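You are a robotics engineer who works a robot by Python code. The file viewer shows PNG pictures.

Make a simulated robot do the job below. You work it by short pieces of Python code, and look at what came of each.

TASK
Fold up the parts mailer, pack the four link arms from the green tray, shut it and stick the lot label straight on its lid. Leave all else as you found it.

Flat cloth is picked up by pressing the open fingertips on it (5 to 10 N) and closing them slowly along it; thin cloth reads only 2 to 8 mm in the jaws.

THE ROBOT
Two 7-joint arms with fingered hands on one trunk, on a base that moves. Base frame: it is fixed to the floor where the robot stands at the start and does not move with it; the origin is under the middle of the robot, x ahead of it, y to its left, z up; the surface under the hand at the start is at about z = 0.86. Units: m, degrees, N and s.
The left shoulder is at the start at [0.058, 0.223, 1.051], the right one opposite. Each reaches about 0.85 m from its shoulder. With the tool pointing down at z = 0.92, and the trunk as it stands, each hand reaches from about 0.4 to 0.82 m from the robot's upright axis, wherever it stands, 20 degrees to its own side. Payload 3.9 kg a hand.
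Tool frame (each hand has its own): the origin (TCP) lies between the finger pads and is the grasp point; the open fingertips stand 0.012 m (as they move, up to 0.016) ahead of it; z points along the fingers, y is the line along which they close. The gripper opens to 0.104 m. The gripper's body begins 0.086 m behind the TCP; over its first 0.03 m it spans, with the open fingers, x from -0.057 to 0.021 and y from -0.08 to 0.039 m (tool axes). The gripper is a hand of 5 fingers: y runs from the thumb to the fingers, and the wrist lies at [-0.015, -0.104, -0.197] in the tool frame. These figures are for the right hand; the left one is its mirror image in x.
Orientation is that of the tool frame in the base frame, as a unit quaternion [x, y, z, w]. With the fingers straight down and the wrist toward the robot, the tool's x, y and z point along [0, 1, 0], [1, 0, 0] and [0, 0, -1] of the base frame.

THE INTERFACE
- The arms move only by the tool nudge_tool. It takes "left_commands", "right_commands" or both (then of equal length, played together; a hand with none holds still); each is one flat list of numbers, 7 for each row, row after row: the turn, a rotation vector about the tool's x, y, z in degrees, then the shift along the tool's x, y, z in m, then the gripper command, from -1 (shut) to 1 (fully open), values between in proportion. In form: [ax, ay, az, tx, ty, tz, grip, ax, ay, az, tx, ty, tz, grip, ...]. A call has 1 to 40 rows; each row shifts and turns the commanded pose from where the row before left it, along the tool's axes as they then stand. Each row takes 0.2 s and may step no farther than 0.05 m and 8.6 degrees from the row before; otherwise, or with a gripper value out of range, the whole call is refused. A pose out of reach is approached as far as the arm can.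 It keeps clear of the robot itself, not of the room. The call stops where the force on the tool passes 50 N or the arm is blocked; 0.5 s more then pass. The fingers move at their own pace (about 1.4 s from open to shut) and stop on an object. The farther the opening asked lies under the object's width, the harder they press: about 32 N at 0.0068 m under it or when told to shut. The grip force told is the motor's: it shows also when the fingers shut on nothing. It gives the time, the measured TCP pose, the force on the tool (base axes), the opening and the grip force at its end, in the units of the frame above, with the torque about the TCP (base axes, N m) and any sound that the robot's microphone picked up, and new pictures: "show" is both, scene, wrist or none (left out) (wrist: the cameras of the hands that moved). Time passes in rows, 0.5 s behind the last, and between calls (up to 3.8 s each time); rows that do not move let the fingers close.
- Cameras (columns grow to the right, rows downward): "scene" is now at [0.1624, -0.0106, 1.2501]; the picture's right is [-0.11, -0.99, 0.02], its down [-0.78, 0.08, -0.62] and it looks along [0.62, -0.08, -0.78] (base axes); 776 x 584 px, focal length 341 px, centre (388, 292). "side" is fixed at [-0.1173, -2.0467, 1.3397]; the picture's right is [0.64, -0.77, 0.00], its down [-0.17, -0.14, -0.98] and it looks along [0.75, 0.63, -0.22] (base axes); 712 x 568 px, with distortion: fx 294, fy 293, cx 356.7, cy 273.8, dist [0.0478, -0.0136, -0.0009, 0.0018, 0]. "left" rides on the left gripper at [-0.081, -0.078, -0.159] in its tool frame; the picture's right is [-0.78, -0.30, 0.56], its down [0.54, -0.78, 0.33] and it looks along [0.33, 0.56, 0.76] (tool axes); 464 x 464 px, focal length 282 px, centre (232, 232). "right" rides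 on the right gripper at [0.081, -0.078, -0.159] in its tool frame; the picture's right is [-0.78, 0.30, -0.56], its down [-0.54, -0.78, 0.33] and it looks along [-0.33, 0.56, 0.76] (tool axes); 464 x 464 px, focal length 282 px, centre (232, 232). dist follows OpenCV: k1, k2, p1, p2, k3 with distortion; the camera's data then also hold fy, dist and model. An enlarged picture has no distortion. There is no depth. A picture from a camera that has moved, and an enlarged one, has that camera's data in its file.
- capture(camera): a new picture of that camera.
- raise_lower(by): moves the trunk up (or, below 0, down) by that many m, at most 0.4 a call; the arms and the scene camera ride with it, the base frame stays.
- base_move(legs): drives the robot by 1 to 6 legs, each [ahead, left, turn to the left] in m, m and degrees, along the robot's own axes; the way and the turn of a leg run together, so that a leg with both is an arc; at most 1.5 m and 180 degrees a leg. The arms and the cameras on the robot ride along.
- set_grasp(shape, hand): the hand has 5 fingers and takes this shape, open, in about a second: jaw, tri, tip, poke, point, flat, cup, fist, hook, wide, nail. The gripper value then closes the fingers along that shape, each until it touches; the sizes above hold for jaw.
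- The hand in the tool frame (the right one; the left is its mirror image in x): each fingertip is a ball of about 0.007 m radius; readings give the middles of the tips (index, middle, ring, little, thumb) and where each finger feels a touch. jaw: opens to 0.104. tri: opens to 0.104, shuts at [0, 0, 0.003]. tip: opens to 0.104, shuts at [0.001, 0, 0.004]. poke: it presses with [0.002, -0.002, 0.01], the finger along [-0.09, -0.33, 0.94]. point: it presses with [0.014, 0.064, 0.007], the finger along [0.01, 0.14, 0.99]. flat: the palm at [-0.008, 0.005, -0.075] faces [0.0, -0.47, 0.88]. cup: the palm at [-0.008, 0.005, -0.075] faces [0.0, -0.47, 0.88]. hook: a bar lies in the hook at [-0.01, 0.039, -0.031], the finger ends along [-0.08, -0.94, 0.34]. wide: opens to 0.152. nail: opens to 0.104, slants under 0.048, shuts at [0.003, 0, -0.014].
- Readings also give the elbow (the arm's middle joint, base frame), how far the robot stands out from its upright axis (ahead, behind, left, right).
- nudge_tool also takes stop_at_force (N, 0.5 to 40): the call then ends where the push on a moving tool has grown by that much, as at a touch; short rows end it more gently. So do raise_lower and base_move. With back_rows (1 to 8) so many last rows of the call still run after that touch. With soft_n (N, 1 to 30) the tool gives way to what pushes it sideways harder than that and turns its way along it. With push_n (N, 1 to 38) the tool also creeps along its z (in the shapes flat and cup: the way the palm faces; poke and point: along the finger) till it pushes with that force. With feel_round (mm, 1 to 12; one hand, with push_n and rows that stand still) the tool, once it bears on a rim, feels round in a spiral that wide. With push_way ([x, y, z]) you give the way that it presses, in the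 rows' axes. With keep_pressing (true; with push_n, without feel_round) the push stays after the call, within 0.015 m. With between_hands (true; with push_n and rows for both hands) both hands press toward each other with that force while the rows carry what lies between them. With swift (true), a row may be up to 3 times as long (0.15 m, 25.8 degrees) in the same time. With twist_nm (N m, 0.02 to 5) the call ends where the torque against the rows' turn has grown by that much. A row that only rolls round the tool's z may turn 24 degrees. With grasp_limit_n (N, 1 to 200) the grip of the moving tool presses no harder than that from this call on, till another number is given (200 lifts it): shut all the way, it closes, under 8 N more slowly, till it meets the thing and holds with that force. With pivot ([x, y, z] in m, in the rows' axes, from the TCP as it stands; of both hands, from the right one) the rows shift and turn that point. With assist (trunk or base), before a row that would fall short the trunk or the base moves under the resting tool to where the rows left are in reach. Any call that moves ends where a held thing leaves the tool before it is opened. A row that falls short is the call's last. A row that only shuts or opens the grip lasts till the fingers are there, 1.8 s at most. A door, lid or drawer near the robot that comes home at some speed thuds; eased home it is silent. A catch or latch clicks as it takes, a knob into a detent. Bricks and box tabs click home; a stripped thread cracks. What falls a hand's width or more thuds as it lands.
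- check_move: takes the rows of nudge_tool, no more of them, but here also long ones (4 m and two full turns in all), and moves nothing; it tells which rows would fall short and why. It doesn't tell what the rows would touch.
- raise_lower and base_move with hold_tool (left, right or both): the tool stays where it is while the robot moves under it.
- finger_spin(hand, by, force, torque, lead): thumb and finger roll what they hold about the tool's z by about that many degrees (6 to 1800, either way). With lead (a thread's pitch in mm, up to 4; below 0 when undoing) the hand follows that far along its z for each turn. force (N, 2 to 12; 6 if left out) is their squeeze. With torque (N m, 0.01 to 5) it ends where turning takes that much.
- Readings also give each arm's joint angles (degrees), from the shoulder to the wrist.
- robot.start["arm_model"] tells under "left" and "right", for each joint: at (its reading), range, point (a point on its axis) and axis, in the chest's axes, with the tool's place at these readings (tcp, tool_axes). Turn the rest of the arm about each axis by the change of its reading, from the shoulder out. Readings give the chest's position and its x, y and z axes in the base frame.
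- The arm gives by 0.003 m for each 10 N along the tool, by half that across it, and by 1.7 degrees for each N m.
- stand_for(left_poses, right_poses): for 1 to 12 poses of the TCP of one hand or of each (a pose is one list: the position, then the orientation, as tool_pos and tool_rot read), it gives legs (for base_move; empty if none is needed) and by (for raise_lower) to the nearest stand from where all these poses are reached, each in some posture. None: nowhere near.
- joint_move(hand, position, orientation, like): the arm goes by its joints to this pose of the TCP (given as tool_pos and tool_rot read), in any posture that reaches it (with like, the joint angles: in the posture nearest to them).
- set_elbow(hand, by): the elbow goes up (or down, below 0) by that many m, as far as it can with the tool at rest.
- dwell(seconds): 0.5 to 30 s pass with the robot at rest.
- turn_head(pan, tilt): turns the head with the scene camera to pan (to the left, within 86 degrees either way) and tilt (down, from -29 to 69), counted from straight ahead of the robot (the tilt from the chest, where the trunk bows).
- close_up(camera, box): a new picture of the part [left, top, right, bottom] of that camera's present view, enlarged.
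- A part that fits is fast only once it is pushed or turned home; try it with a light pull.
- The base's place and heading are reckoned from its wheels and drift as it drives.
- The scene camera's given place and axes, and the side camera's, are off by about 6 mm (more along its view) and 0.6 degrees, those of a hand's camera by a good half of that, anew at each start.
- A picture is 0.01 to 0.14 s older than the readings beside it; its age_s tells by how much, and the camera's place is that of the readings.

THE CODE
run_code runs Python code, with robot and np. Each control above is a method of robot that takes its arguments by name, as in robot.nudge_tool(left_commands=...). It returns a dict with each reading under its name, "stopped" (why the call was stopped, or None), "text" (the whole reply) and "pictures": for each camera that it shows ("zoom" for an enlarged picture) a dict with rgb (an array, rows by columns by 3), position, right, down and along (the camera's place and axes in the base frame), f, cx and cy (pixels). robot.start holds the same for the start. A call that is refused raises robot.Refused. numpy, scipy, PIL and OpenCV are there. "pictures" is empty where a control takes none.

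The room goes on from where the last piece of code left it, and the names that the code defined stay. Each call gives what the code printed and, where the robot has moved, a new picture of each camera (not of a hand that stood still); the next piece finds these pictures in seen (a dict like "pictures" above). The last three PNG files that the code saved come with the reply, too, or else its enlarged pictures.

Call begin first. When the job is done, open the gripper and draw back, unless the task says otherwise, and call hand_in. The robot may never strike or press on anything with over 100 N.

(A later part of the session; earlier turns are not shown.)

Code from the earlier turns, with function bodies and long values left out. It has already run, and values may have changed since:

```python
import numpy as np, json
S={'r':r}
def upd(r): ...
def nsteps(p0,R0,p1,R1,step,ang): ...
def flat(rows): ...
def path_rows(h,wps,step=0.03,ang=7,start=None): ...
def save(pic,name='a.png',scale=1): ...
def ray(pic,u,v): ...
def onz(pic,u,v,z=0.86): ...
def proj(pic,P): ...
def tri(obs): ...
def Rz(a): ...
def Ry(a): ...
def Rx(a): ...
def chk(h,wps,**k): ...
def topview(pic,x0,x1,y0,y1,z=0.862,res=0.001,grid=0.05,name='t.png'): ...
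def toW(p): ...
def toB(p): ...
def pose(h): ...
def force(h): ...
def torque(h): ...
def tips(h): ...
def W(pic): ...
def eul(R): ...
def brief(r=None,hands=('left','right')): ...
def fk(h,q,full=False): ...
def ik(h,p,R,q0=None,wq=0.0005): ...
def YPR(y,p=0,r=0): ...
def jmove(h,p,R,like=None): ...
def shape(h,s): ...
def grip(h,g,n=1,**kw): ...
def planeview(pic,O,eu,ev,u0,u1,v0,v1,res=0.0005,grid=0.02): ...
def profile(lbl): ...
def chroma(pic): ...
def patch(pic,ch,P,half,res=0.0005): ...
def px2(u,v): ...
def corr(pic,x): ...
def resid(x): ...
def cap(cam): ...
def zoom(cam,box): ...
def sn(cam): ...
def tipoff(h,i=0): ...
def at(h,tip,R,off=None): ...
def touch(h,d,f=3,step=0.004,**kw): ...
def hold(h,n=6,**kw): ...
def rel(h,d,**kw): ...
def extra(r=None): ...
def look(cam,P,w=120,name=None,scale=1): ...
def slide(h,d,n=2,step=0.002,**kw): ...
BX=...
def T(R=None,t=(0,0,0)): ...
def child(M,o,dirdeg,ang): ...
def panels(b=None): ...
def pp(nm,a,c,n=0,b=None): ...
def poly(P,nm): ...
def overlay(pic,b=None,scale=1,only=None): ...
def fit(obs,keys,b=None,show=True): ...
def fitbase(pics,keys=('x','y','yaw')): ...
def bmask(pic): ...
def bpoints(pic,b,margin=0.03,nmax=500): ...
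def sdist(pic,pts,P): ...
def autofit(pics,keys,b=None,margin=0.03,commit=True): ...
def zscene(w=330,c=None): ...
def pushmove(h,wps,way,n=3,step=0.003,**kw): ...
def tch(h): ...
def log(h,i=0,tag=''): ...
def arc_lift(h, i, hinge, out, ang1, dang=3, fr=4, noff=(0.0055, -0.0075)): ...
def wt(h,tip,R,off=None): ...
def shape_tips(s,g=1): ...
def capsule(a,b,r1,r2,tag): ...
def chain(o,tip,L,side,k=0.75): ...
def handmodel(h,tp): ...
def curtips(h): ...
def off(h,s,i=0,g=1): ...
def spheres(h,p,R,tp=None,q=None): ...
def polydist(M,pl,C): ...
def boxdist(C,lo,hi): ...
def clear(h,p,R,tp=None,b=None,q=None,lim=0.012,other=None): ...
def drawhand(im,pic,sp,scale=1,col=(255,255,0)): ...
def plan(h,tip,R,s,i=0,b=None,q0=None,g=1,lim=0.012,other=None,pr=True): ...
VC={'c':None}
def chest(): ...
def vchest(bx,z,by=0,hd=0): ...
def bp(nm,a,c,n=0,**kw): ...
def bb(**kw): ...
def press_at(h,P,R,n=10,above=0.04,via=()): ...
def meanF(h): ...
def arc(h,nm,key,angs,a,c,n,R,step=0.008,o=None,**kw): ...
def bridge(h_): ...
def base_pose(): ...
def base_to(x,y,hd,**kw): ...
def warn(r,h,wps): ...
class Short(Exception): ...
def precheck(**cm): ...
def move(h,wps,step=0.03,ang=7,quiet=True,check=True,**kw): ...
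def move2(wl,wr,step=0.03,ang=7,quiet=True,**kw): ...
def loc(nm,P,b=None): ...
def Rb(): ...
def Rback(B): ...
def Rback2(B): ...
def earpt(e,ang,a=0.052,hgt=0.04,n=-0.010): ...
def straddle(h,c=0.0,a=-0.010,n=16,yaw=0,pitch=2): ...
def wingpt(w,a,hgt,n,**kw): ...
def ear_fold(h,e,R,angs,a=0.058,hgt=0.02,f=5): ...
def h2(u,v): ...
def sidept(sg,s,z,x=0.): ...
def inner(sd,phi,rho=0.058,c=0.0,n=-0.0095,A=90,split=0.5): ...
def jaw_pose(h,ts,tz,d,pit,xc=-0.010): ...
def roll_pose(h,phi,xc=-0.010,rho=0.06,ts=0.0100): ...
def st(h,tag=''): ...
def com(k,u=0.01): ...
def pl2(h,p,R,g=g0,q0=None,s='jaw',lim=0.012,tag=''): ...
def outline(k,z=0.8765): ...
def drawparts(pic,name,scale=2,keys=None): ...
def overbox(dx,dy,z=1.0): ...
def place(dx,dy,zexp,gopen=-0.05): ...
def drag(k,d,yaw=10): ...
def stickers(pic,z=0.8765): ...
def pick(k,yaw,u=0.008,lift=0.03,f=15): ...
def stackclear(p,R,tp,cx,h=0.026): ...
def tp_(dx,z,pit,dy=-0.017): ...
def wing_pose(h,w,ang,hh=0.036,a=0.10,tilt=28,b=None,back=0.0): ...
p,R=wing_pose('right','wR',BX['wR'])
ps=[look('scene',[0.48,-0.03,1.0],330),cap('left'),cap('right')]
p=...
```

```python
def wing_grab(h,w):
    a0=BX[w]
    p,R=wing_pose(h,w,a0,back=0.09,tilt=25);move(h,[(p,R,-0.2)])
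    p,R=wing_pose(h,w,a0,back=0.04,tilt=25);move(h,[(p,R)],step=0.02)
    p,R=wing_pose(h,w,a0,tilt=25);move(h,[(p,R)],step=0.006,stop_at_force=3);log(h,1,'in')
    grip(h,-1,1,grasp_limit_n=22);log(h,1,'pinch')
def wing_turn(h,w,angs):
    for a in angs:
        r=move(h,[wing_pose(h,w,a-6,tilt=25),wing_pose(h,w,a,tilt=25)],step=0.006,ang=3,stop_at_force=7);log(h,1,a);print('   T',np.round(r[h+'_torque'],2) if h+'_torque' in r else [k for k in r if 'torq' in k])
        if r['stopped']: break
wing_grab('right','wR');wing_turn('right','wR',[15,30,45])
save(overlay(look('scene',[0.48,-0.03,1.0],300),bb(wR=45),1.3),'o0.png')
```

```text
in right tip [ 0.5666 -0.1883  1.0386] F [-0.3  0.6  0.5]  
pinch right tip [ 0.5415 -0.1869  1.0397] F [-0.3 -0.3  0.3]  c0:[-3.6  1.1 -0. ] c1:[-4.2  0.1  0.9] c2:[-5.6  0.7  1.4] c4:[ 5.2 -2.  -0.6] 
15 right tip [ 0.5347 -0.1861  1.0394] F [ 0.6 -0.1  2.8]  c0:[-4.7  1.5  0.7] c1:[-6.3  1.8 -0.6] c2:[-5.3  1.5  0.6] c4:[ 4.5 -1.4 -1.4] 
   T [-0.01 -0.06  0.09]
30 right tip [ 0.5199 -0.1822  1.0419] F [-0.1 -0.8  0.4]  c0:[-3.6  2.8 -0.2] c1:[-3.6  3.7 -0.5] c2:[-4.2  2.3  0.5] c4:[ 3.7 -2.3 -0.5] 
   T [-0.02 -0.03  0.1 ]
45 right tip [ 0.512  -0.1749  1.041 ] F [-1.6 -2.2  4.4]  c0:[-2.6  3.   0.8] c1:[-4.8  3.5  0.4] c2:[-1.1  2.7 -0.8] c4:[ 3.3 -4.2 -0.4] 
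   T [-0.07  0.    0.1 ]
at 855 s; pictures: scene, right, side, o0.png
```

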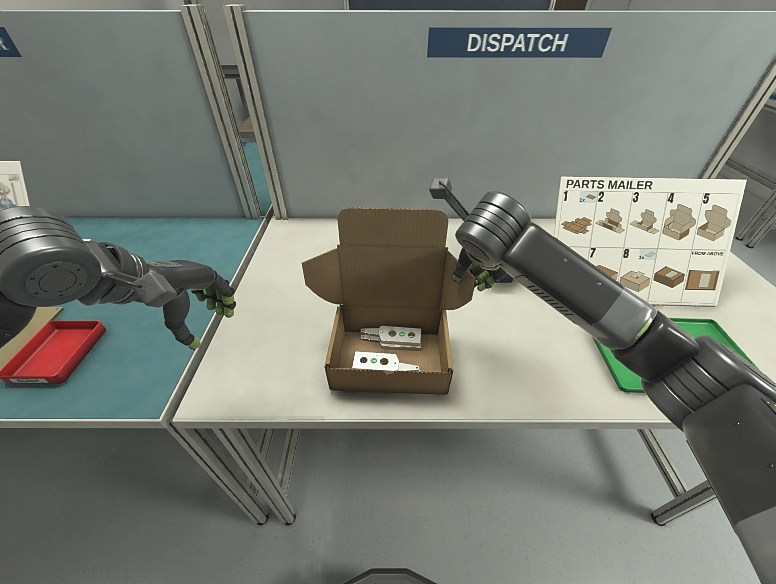

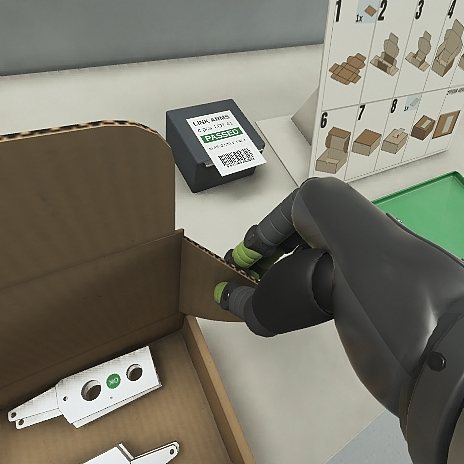

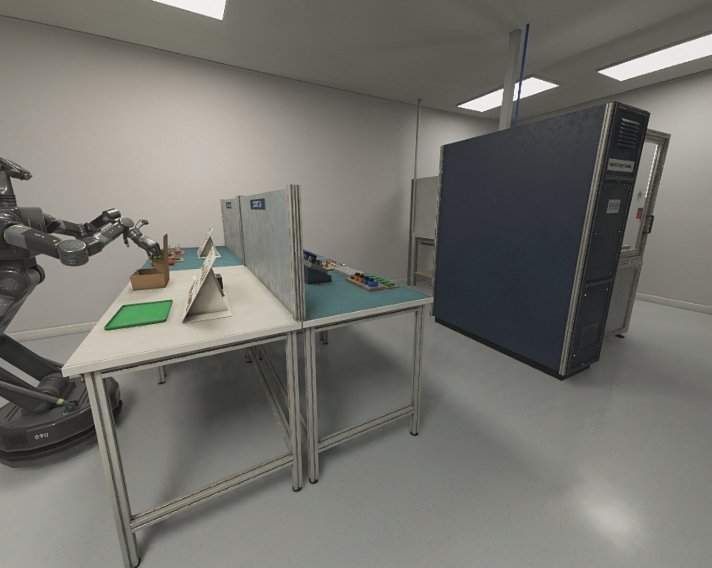

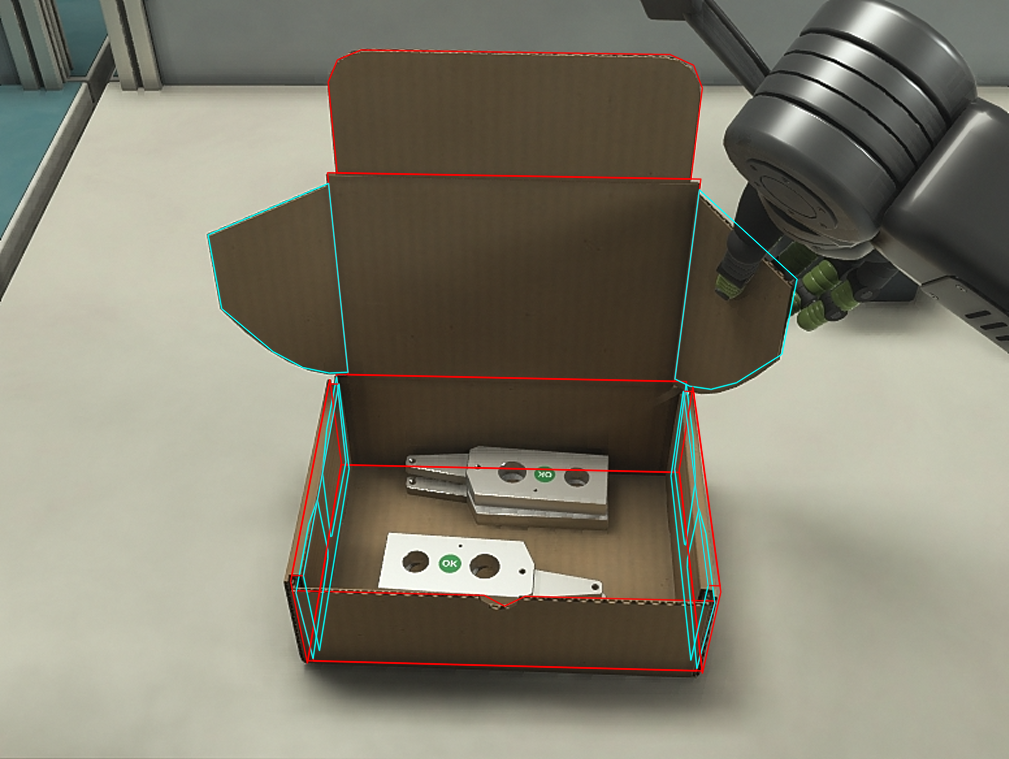

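```python
wing_turn('right','wR',[60,75,88,100])
save(overlay(look('scene',[0.48,-0.03,1.0],300),bb(wR=100),1.3),'o0.png');brief()
```

```text
60 right tip [ 0.4998 -0.1642  1.0422] F [-1.6 -2.2  6.1]  c0:[-1.   3.8  0.6] c1:[-2.5  5.  -0.2] c2:[-0.7  4.3  0.2] c4:[ 1.7 -3.8 -0.5] 
   T [-0.05 -0.04  0.06]
75 right tip [ 0.4987 -0.1524  1.0438] F [-1.8 -0.4  8.9]  c0:[-1.3  4.3  0.4] c1:[-1.6  4.4 -1.7] c2:[ 0.3  4.1 -0.2] c4:[ 1.  -4.3 -0.2] 
   T [-0.04  0.    0.13]
88 right tip [ 0.495  -0.1433  1.0416] F [-2.1  0.1  9.3]  c0:[-1.1  4.5 -0.1] c1:[ 0.   6.  -0.4] c2:[1.  3.7 0.3] c4:[-0.9 -3.8 -1.1] 
   T [-0.01 -0.01  0.06]
100 right tip [ 0.4981 -0.1357  1.0443] F [-0.2  0.2  2.7]  c0:[2.2 4.  0.3] c1:[ 2.6  4.8 -0.6] c2:[2.8 4.3 0.4] c4:[-0.3 -4.8  0.2] stopped in row 4 (right hand): the force on the tool changed
   T [-0.01  0.04  0.08]
t 862.1 stopped: stopped in row 4 (right hand): the force on the tool changed by as much as was asked; the commanded pose now lies on the row's line, as far along as the tool got
  left p [0.3608 0.243  1.0809] ypr [-20.2   0.    0. ] F [ 0.6 -0.3 -0.4] T [0.01 0.   0.01] w 0.0522 ff 0.0 J [ 47  66 -33 124  68 -79  27]
  right p [ 0.5075 -0.1348  1.0515] ypr [-101.5   -1.1   21. ] F [-0.2  0.2  2.7] T [-0.02  0.03  0.08] w 0.0 ff 22.0 J [  90    6  -95   66   61 -116  163]
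at 862 s; pictures: scene, right, side, o0.png
```

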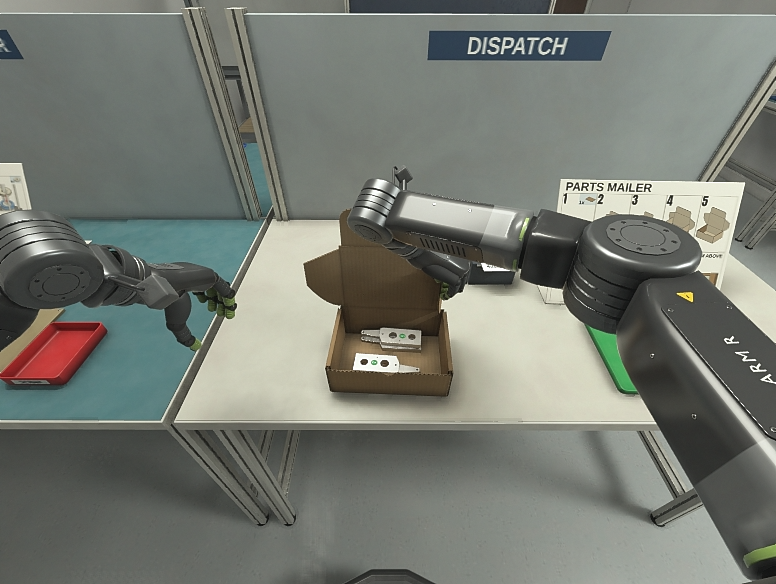

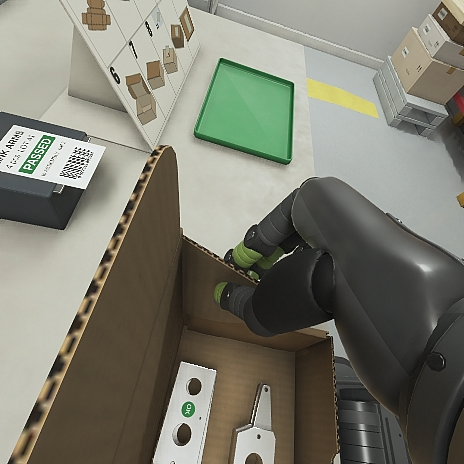

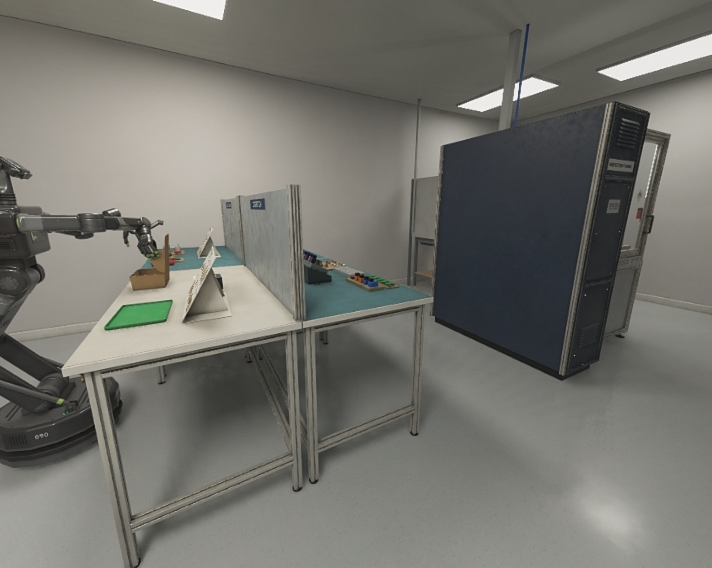

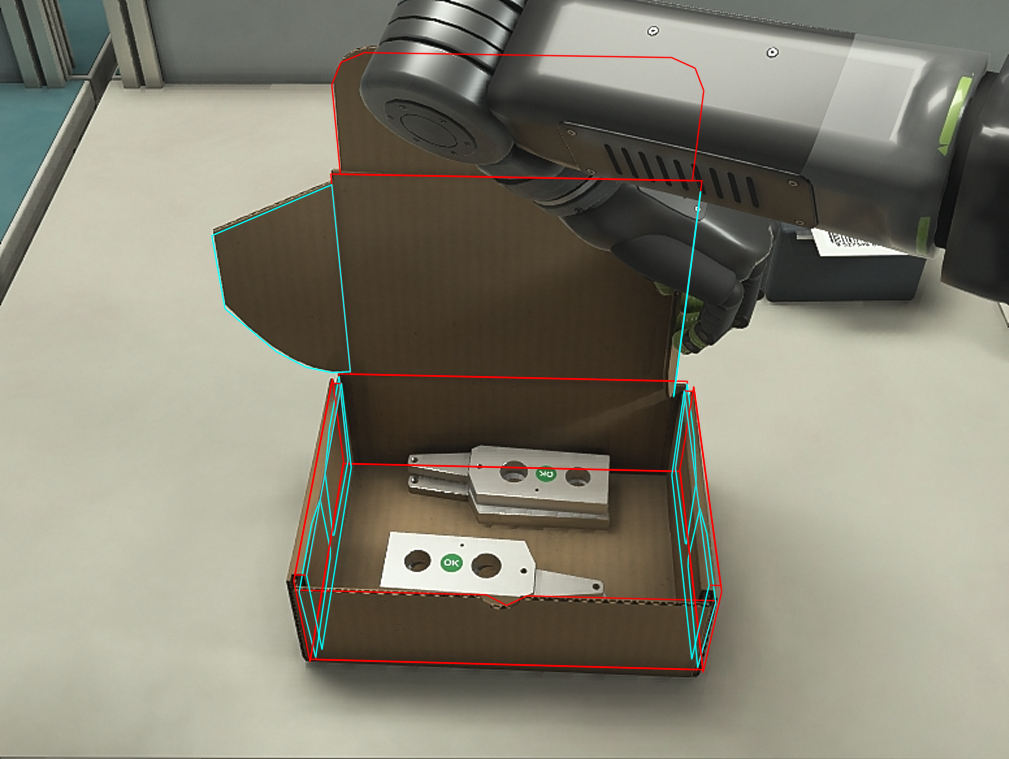

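```python
def wing_release(h,w,a):
    move(h,[wing_pose(h,w,x,tilt=25,a=0.1015) for x in (88,76,a)],step=0.008,ang=4,stop_at_force=9);log(h,1,'back')
    grip(h,-0.3,1);grip(h,-0.3,1);log(h,1,'open')
    move(h,[wing_pose(h,w,a,tilt=25,back=0.03),wing_pose(h,w,a-10,tilt=25,back=0.09)],step=0.015)
wing_release('right','wR',66)
move('right',[((0.42,-0.26,1.12),YPR(-15,0,10)),((0.37,-0.30,1.08),YPR(20))])
ps=[look('scene',[0.48,-0.03,1.0],330),cap('left'),cap('right')]
BX['wR']=65
autofit(ps,['x','y','yaw','B','lid','tuck','wL','wR'],margin=0.015)
for i,p in enumerate(ps): save(overlay(p,BX,1.3 if i==0 else 2),'o%d.png'%i)
```

```text
back right tip [ 0.5004 -0.1599  1.0416] F [ 0.1 -1.4  5.1]  c0:[-0.5  3.  -0.3] c1:[-0.9  5.3  0.6] c2:[-2.   4.2  0.3] c4:[ 1.6 -4.6 -0.6] 
open right tip [ 0.5091 -0.1809  1.0407] F [-1.3  0.3 -0.4]  
x=0.4542 y=-0.0317 yaw=-2.2(0) B=82.3(1) lid=3.7(1) tuck=0.8(1) wL=15.3(1) wR=68.7(1) | med 0.68 [325, 358, 313]
at 872 s; pictures: scene, right, side, o0.png, o1.png, o2.png
```

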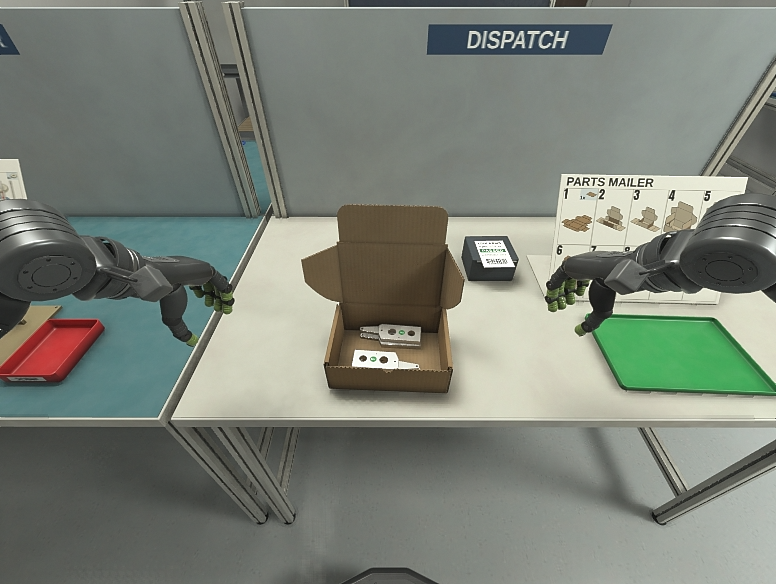

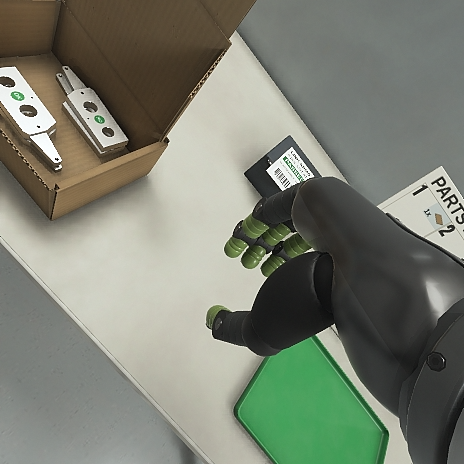

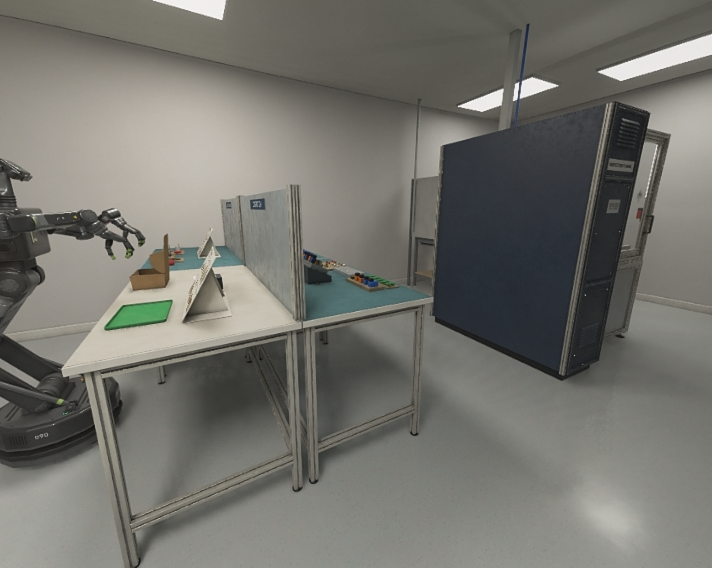

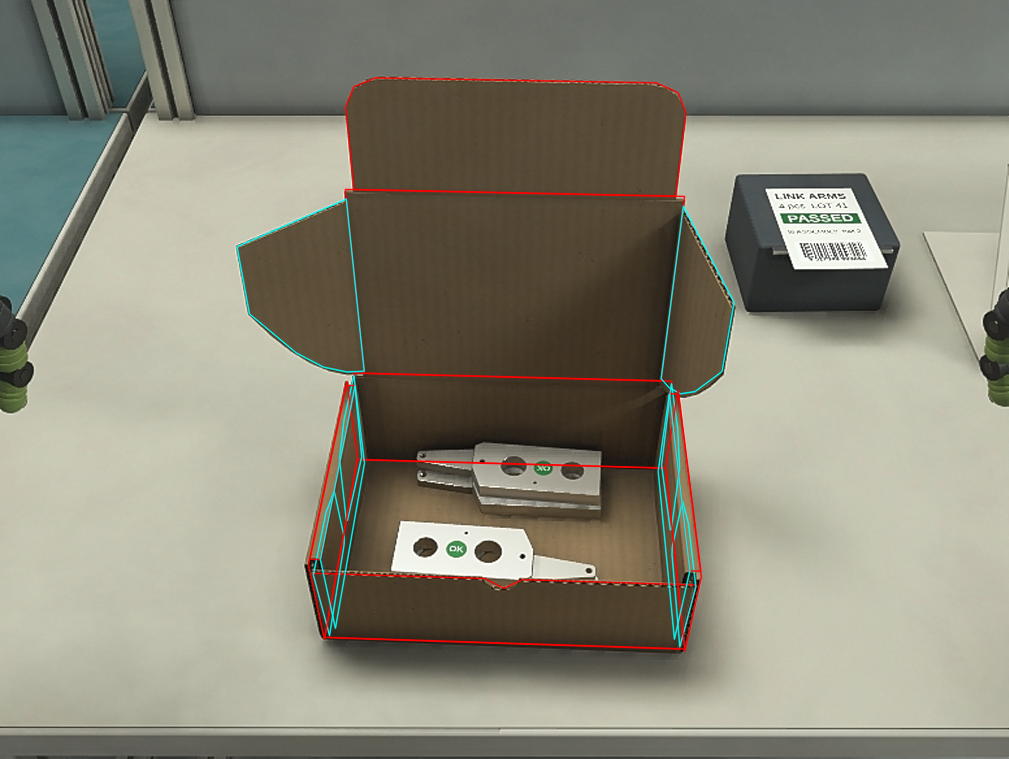

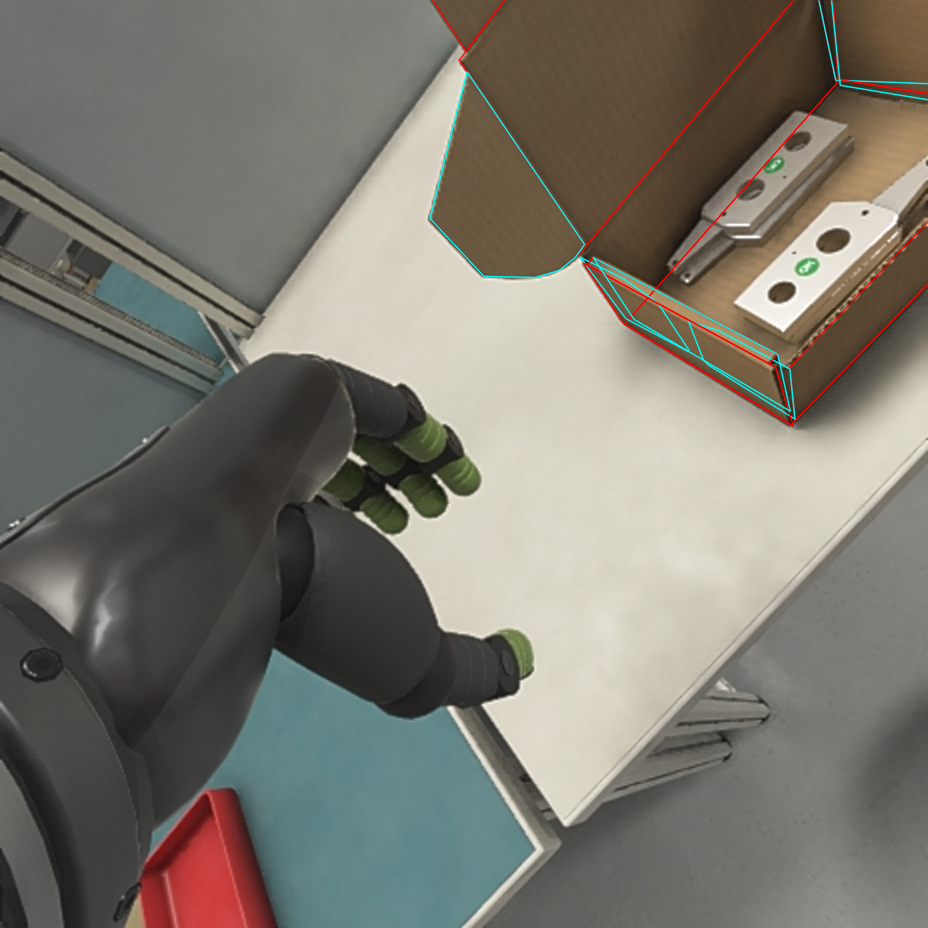

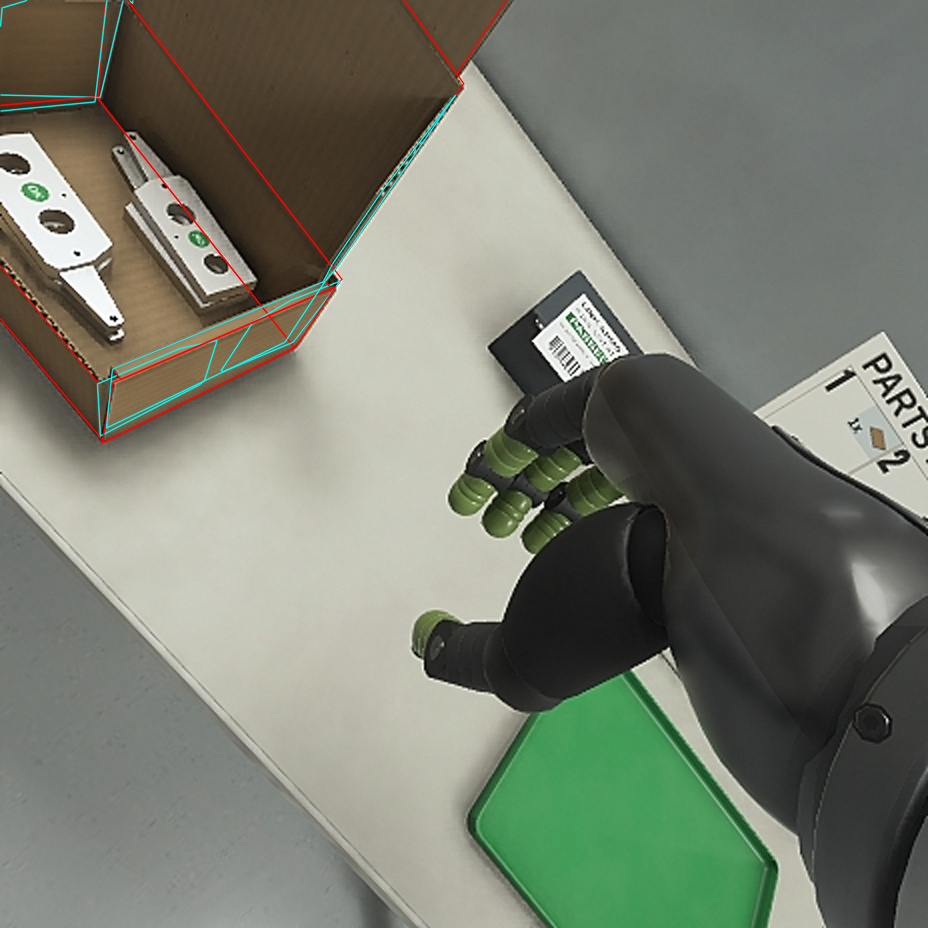

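```python
def wing_turn(h,w,angs,a=0.1005):
    for x in angs:
        r=move(h,[wing_pose(h,w,x-6,tilt=25,a=a),wing_pose(h,w,x,tilt=25,a=a)],step=0.006,ang=3,stop_at_force=7);log(h,1,x)
        if r['stopped']: break
        a+=float(np.clip(force(h)[2]-1,-3,6))*0.0002
    return a
wing_grab('left','wL');aa=wing_turn('left','wL',[30,45,60,75,88,97])
save(overlay(look('scene',[0.48,-0.03,1.0],300),bb(wL=97),1.3),'o0.png');brief()
```

```text
in left tip [0.57   0.1219 1.0369] F [ 1.1 -0.  -0.1]  
pinch left tip [0.5454 0.1171 1.0392] F [0.4 0.1 0.7]  c0:[-3.7 -1.2  1.3] c1:[-2.7 -1.8  1.3] c2:[-5.1 -1.5  2. ] c4:[ 4.5  1.8 -1.2] 
30 left tip [0.5336 0.1141 1.0395] F [0.8 1.4 0.5]  c0:[-2.3 -2.2  1.1] c1:[-4.2 -1.7  0.8] c2:[-4.  -2.7 -0.2] c4:[ 4.3  2.3 -0.4] 
45 left tip [0.5231 0.105  1.041 ] F [-0.2  1.   2. ]  c0:[-3.2 -3.5  1.5] c1:[-2.5 -2.3 -0.1] c2:[-4.4 -3.   0.6] c4:[ 3.3  3.1 -1.1] 
60 left tip [0.5129 0.0967 1.0412] F [-0.3  1.4  1.9]  c0:[-2.5 -4.   0.2] c1:[-2.3 -2.6  0.4] c2:[-2.8 -4.1  0.5] c4:[ 2.3  3.1 -0.3] 
75 left tip [0.5106 0.0867 1.0431] F [-0.9  0.8  5.3]  c0:[-0.9 -3.8 -0.1] c1:[-1.7 -3.4 -0.3] c2:[-1.3 -4.5  0.5] c4:[ 0.4  3.5 -0.8] 
88 left tip [0.5081 0.079  1.043 ] F [-1.1  0.   4.8]  c0:[-1.6 -3.8 -0.4] c1:[-0.8 -5.8  0.5] c2:[ 0.9 -3.8  0. ] c4:[0.3 4.3 0.2] 
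97 left tip [0.5053 0.0731 1.0417] F [-1.5  0.8  2.1]  c0:[ 0.2 -4.  -0.1] c1:[ 0.2 -5.  -1.2] c2:[ 0.3 -4.3 -0. ] c4:[0.6 5.4 0.4] stopped in row 3 (left hand): the force on the tool changed 
t 889.1 stopped: stopped in row 3 (left hand): the force on the tool changed by as much as was asked; the commanded pose now lies on the row's line, as far along as the tool got
  left p [0.5142 0.069  1.0491] ypr [ 89.3  -0.4 -20.9] F [-1.5  0.8  2.1] T [ 0.06 -0.01 -0.1 ] w 0.0 ff 22.0 J [  86   10  -87   74   50 -115  152]
  right p [ 0.3713 -0.3018  1.0799] ypr [20.3 -0.3  0. ] F [ 0.7  0.1 -0.5] T [ 0.01  0.05 -0.02] w 0.0374 ff 0.1 J [ 98  74 -92 122  75 -60  32]
at 889 s; pictures: scene, left, side, o0.png
```

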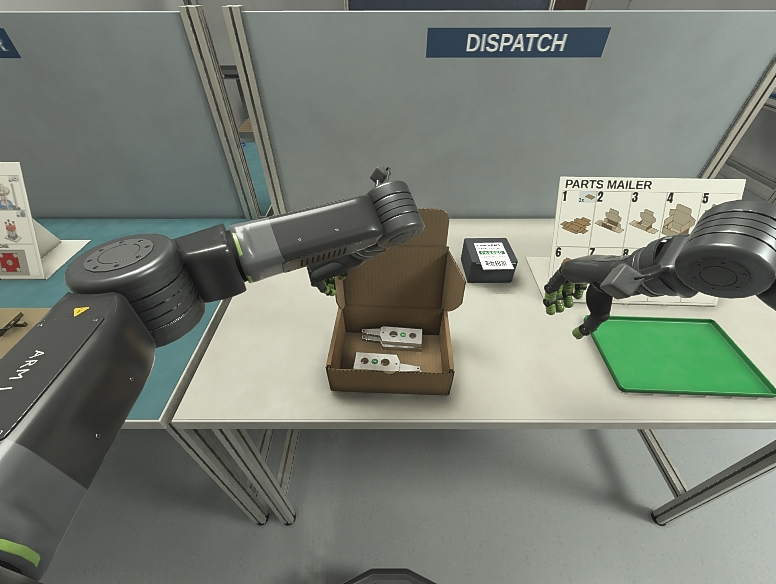

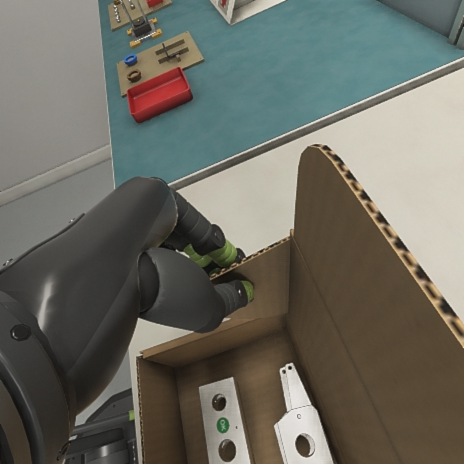

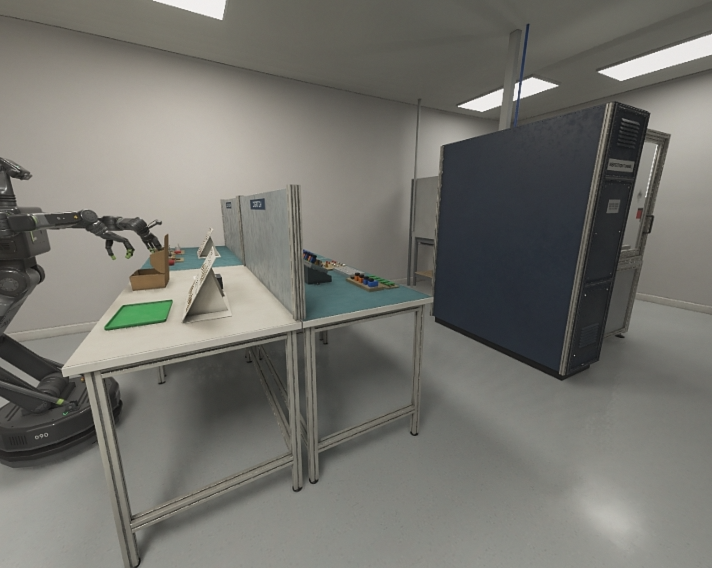

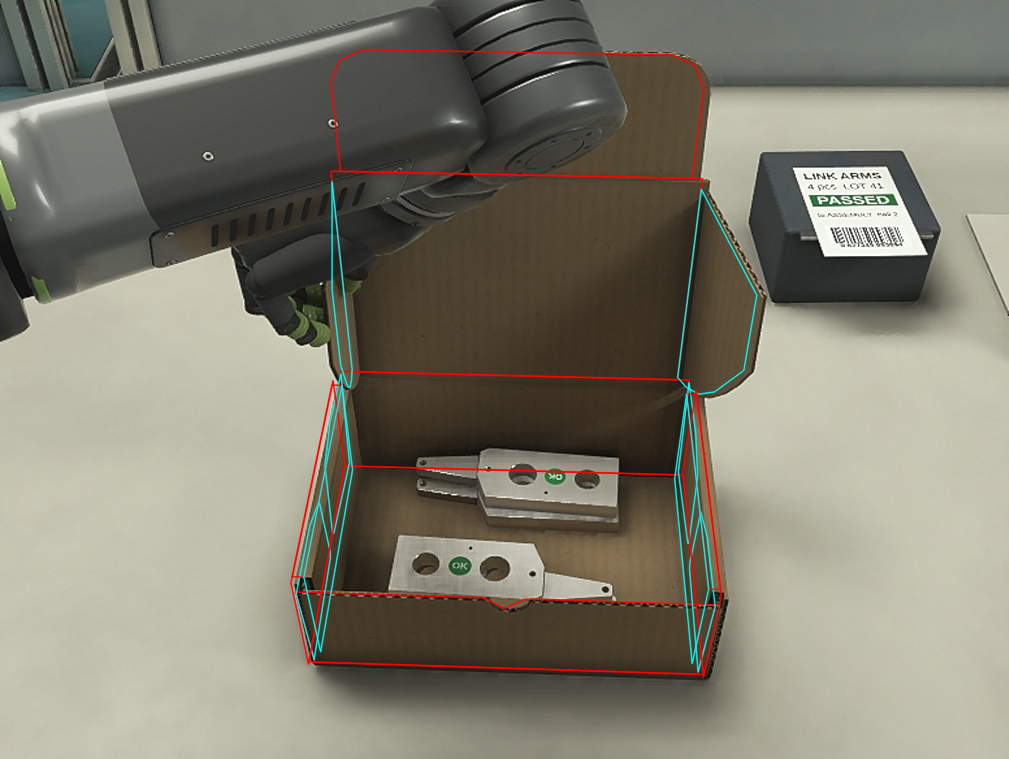

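```python
def wing_release(h,w,a):
    move(h,[wing_pose(h,w,x,tilt=25,a=0.1025) for x in (82,70,a)],step=0.008,ang=4,stop_at_force=9);log(h,1,'back')
    grip(h,-0.3,1);grip(h,-0.3,1);log(h,1,'open')
    move(h,[wing_pose(h,w,a,tilt=25,back=0.03),wing_pose(h,w,a-10,tilt=25,back=0.09)],step=0.015)
wing_release('left','wL',60)
move('left',[((0.42,0.20,1.12),YPR(15,0,-10)),((0.37,0.24,1.08),YPR(-20))])
def refit(keys=['x','y','yaw','B','lid','tuck','wL','wR'],margin=0.015,show=(0,1,2),cams=('left','right'),P=[0.48,-0.03,1.0]):
    global ps
    ps=[look('scene',P,330)]+[cap(c) for c in cams]
    autofit(ps,keys,margin=margin)
    for i,p in enumerate(ps):
        if i in show: save(overlay(p,BX,1.3 if i==0 else 2),'o%d.png'%i)
BX['wL']=60;refit(show=(0,))
```

```text
back left tip [0.5176 0.0983 1.0417] F [-0.1 -0.1 -1.5]  c0:[-1.9 -2.7  0.9] c1:[-2.1 -3.4  0.4] c2:[-2.2 -3.5  0.1] c4:[ 1.1  5.7 -0.3] 
open left tip [0.5282 0.1164 1.0417] F [-0.5 -0.9 -0.4]  
x=0.4533 y=-0.0341 yaw=-1.8(0) B=83.9(1) lid=-1.2(1) tuck=2.0(1) wL=59.2(0) wR=68.0(0) | med 0.46 [304, 365, 320]
at 899 s; pictures: scene, left, side, o0.png
```

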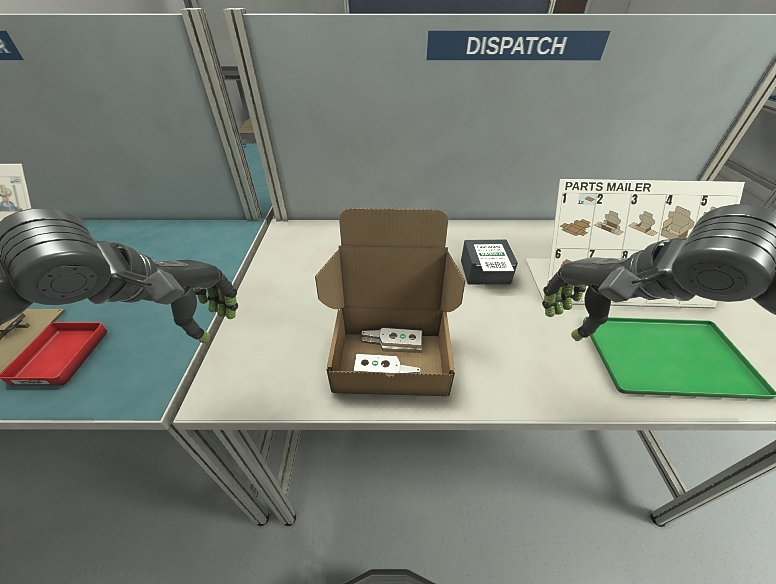

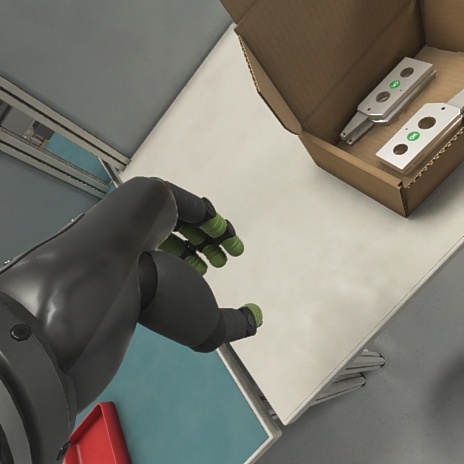

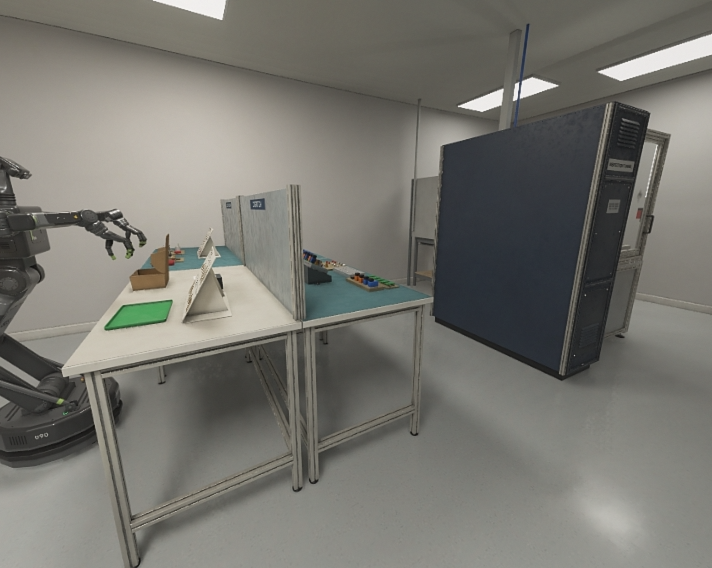

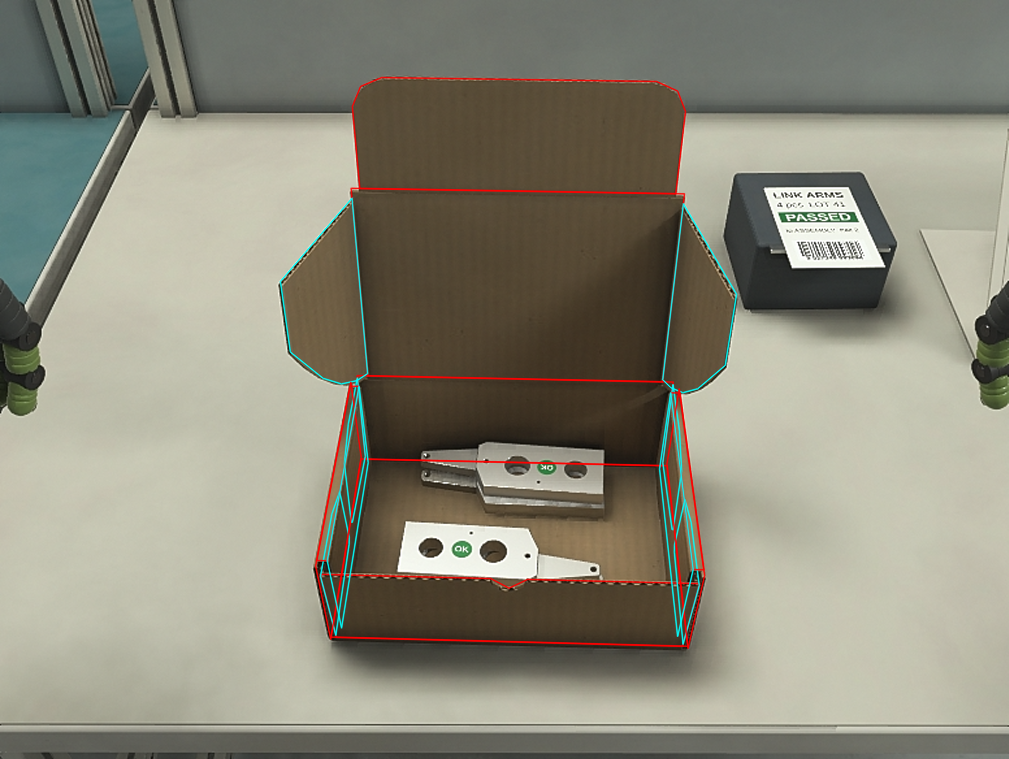

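```python
def RZY(z,y):
    z=np.array(z,float);z/=np.linalg.norm(z);y=np.array(y,float);y-=z*(y@z);y/=np.linalg.norm(y);return np.stack([np.cross(y,z),y,z],1)
RL=RZY([0.75,-0.66,-0.1],[0.66,0.75,0])
Pbr=bp('lid',0.122,0.015,0.0085)
ql=plan('left',Pbr,RL,'point',b=bb(tuck=97))
pl_=Pbr-RL@off('left','point');oth=spheres('left',pl_,RL,shape_tips('point'),ql)
def tuckR(t): return YPR(25,8-0.2*t)
q=None
for t in(0,25,50,75,97):
    q=plan('right',bp('tuck',0.058,-0.01,-0.0085,tuck=t),tuckR(t),'point',b=bb(tuck=t),q0=q,other=oth,lim=0.02)
```

```text
left [ 0.546 -0.022  1.065] [ 48.7   0.  -84.3] [ 41  14 -67  98 -37 -67 162]  {'lid': 'i3:1', 'tuck': 't2:7 t3:8'}
right [ 0.573 -0.048  1.148] [25.  8.  0.] [102  21 -89  72  86 -73  27]  {'tuck': 'i2:-2 i3:-2 i1:12'}
right [ 0.548 -0.047  1.15 ] [25.  3.  0.] [102  27 -89  86  81 -69  36]  {'tuck': 'i3:-1 i2:3 m1:13'}
right [ 0.524 -0.046  1.14 ] [25. -2.  0.] [100  32 -90  97  73 -65  45]  {'tuck': 'i3:0 i2:8 m1:14'}
right [ 0.507 -0.046  1.122] [25. -7.  0.] [ 97  36 -90 107  62 -62  53]  {'tuck': 'i3:-1 i2:12 m1:17'}
right [ 0.499 -0.046  1.101] [ 25.  -11.4   0. ] [ 92  39 -91 112  52 -59  60]  {'tuck': 'i3:0 i2:14', 'other': 'i3:10'}
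at 899 s; pictures: none, as the robot has not moved
```

```python
for z in([0.75,-0.66,-0.1],[0.8,-0.5,-0.2],[0.9,-0.4,0.0]):
  for u in(0.6,1.0,2.0):
    RL=RZY(z,np.array([-z[1],z[0],u]))
    plan('left',Pbr,RL,'point',b=bb(tuck=97),lim=0.02)
```

```text
left [ 0.546 -0.022  1.065] [ 45.2 -30.7 -83.3] [ 49  20 -86  87 -59 -65 171]  {'F': 'wrist:11', 'lid': 'i3:1 i2:13', 'tuck': 'i3:20 i2:20'}
left [ 0.546 -0.022  1.065] [ 43.  -44.6 -82. ] [ 41  20 -75  81 -80 -54 170]  {'F': 'wrist:-18 fore:7', 'eFL': 'wrist:19', 'lid': 'i3:1 i2:13', 'tuck': 'i3:20 i2:20', 'rL': 'wrist:18', 'iL': 'wrist:17'}
left [ 0.546 -0.022  1.065] [ 37.4 -62.8 -77.4] [ 47  22 -83  74 -90 -56 171] SHORT 0.003 2 {'F': 'wrist:-26 fore:-16 cam:0', 'eFL': 'wrist:-21 fore:-14 cam:11', 'lid': 'i3:1 i2:13 l1:14', 'tuck': 'i3:20 i2:20', 'sL': 'wrist:-17 fore:-9 palm:12', 'rL': 'wrist:-22 fore:-2 palm:5', 'iL': 'wrist:-26 fore:-6 palm:4'}
left [ 0.546 -0.022  1.065] [ 50.6 -31.1 -76. ] [ 43  15 -76  89 -55 -69 153]  {'lid': 'i3:1 i2:15', 'tuck': 'i2:18 i1:18 i3:18'}
left [ 0.546 -0.022  1.065] [ 45.9 -44.8 -73. ] [ 39  17 -71  85 -69 -58 150]  {'F': 'wrist:5', 'lid': 'i3:1 i2:15', 'tuck': 'i2:18 i3:19 i1:19'}
left [ 0.546 -0.022  1.065] [ 34.7 -61.8 -64. ] [ 32  18 -60  81 -93 -43 152]  {'F': 'wrist:-22 fore:1', 'eFL': 'wrist:3 fore:10', 'lid': 'i3:1 i2:14', 'tuck': 'i2:18 i3:19', 'sL': 'wrist:7 fore:17', 'rL': 'wrist:2 fore:17', 'iL': 'wrist:1 fore:17'}
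left [ 0.546 -0.022  1.065] [ 66.  -31.4 -90. ] [ 46   5 -82  71 -64 -80 169]  {'F': 'wrist:-10 fore:13', 'lid': 'i3:1 i2:15', 'tuck': 'i3:20'}
left [ 0.546 -0.022  1.065] [ 66.  -45.4 -90. ] [ 39   6 -72  67 -83 -71 165]  {'F': 'wrist:-27 fore:2 cam:19', 'lid': 'i3:1 i2:15', 'tuck': 'i3:20'}
left [ 0.546 -0.022  1.065] [ 66.  -63.8 -90. ] [ 44  11 -81  62 -88 -72 162]  {'base': 'fore:8 wrist:9', 'F': 'wrist:-31 fore:-14 cam:4', 'lid': 'i3:1 i2:15 r1:18', 'tuck': 'i3:20', 'table': 'fore:0 wrist:0'}
at 899 s; pictures: none, as the robot has not moved
```

```python
shape('left','point');shape('right','point')
RL=RZY([0.8,-0.5,-0.25],[0.5,0.8,0.45])
plan('left',Pbr,RL,'point',b=bb(tuck=97),lim=0.025)
move('left',[at('left',(0.44,0.14,1.10),YPR(-25,-20,-30)),at('left',(0.46,0.03,1.09),RL),at('left',bp('lid',0.122,0.015,0.03),RL)],step=0.025,ang=6)
move('left',[at('left',bp('lid',0.122,0.015,0.009),RL)],step=0.004,stop_at_force=2);log('left',0,'brace')
move('right',[at('right',(0.48,-0.24,1.22),tuckR(0)),at('right',bp('tuck',0.12,-0.01,-0.035),tuckR(0)),at('right',bp('tuck',0.06,-0.01,-0.025),tuckR(0))],step=0.025)
brief();save(overlay(look('scene',[0.5,-0.03,1.06],300),BX,1.3),'o0.png')
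```

```text
left [ 0.546 -0.022  1.065] [ 51.3 -23.9 -73.7] [ 47  15 -79  92 -43 -75 152]  {'lid': 'i3:1 i2:15', 'tuck': 'i1:15 i2:16 i3:18'}
brace left tip [ 0.5456 -0.0231  1.0641] F [-0.9  0.2  0.3]  c0:[ 7.8  3.8 -0.7] 
t 914.7 stopped: None
  left p [ 0.5099 -0.06    1.0264] ypr [ 50.8 -23.7 -73.4] F [0.5 0.2 0.1] T [ 0.01 -0.01  0.01] w 0.0963 ff 0.0 J [ 24   4 -48  94 -59 -53 132]
  right p [ 0.538  -0.085   1.1577] ypr [25.1  7.8  0.1] F [ 0.4  0.1 -0.5] T [-0.03 -0.01 -0.03] w 0.096 ff 0.0 J [104  19 -91  66  89 -71  24]
at 915 s; pictures: scene, right, left, side, o0.png
```

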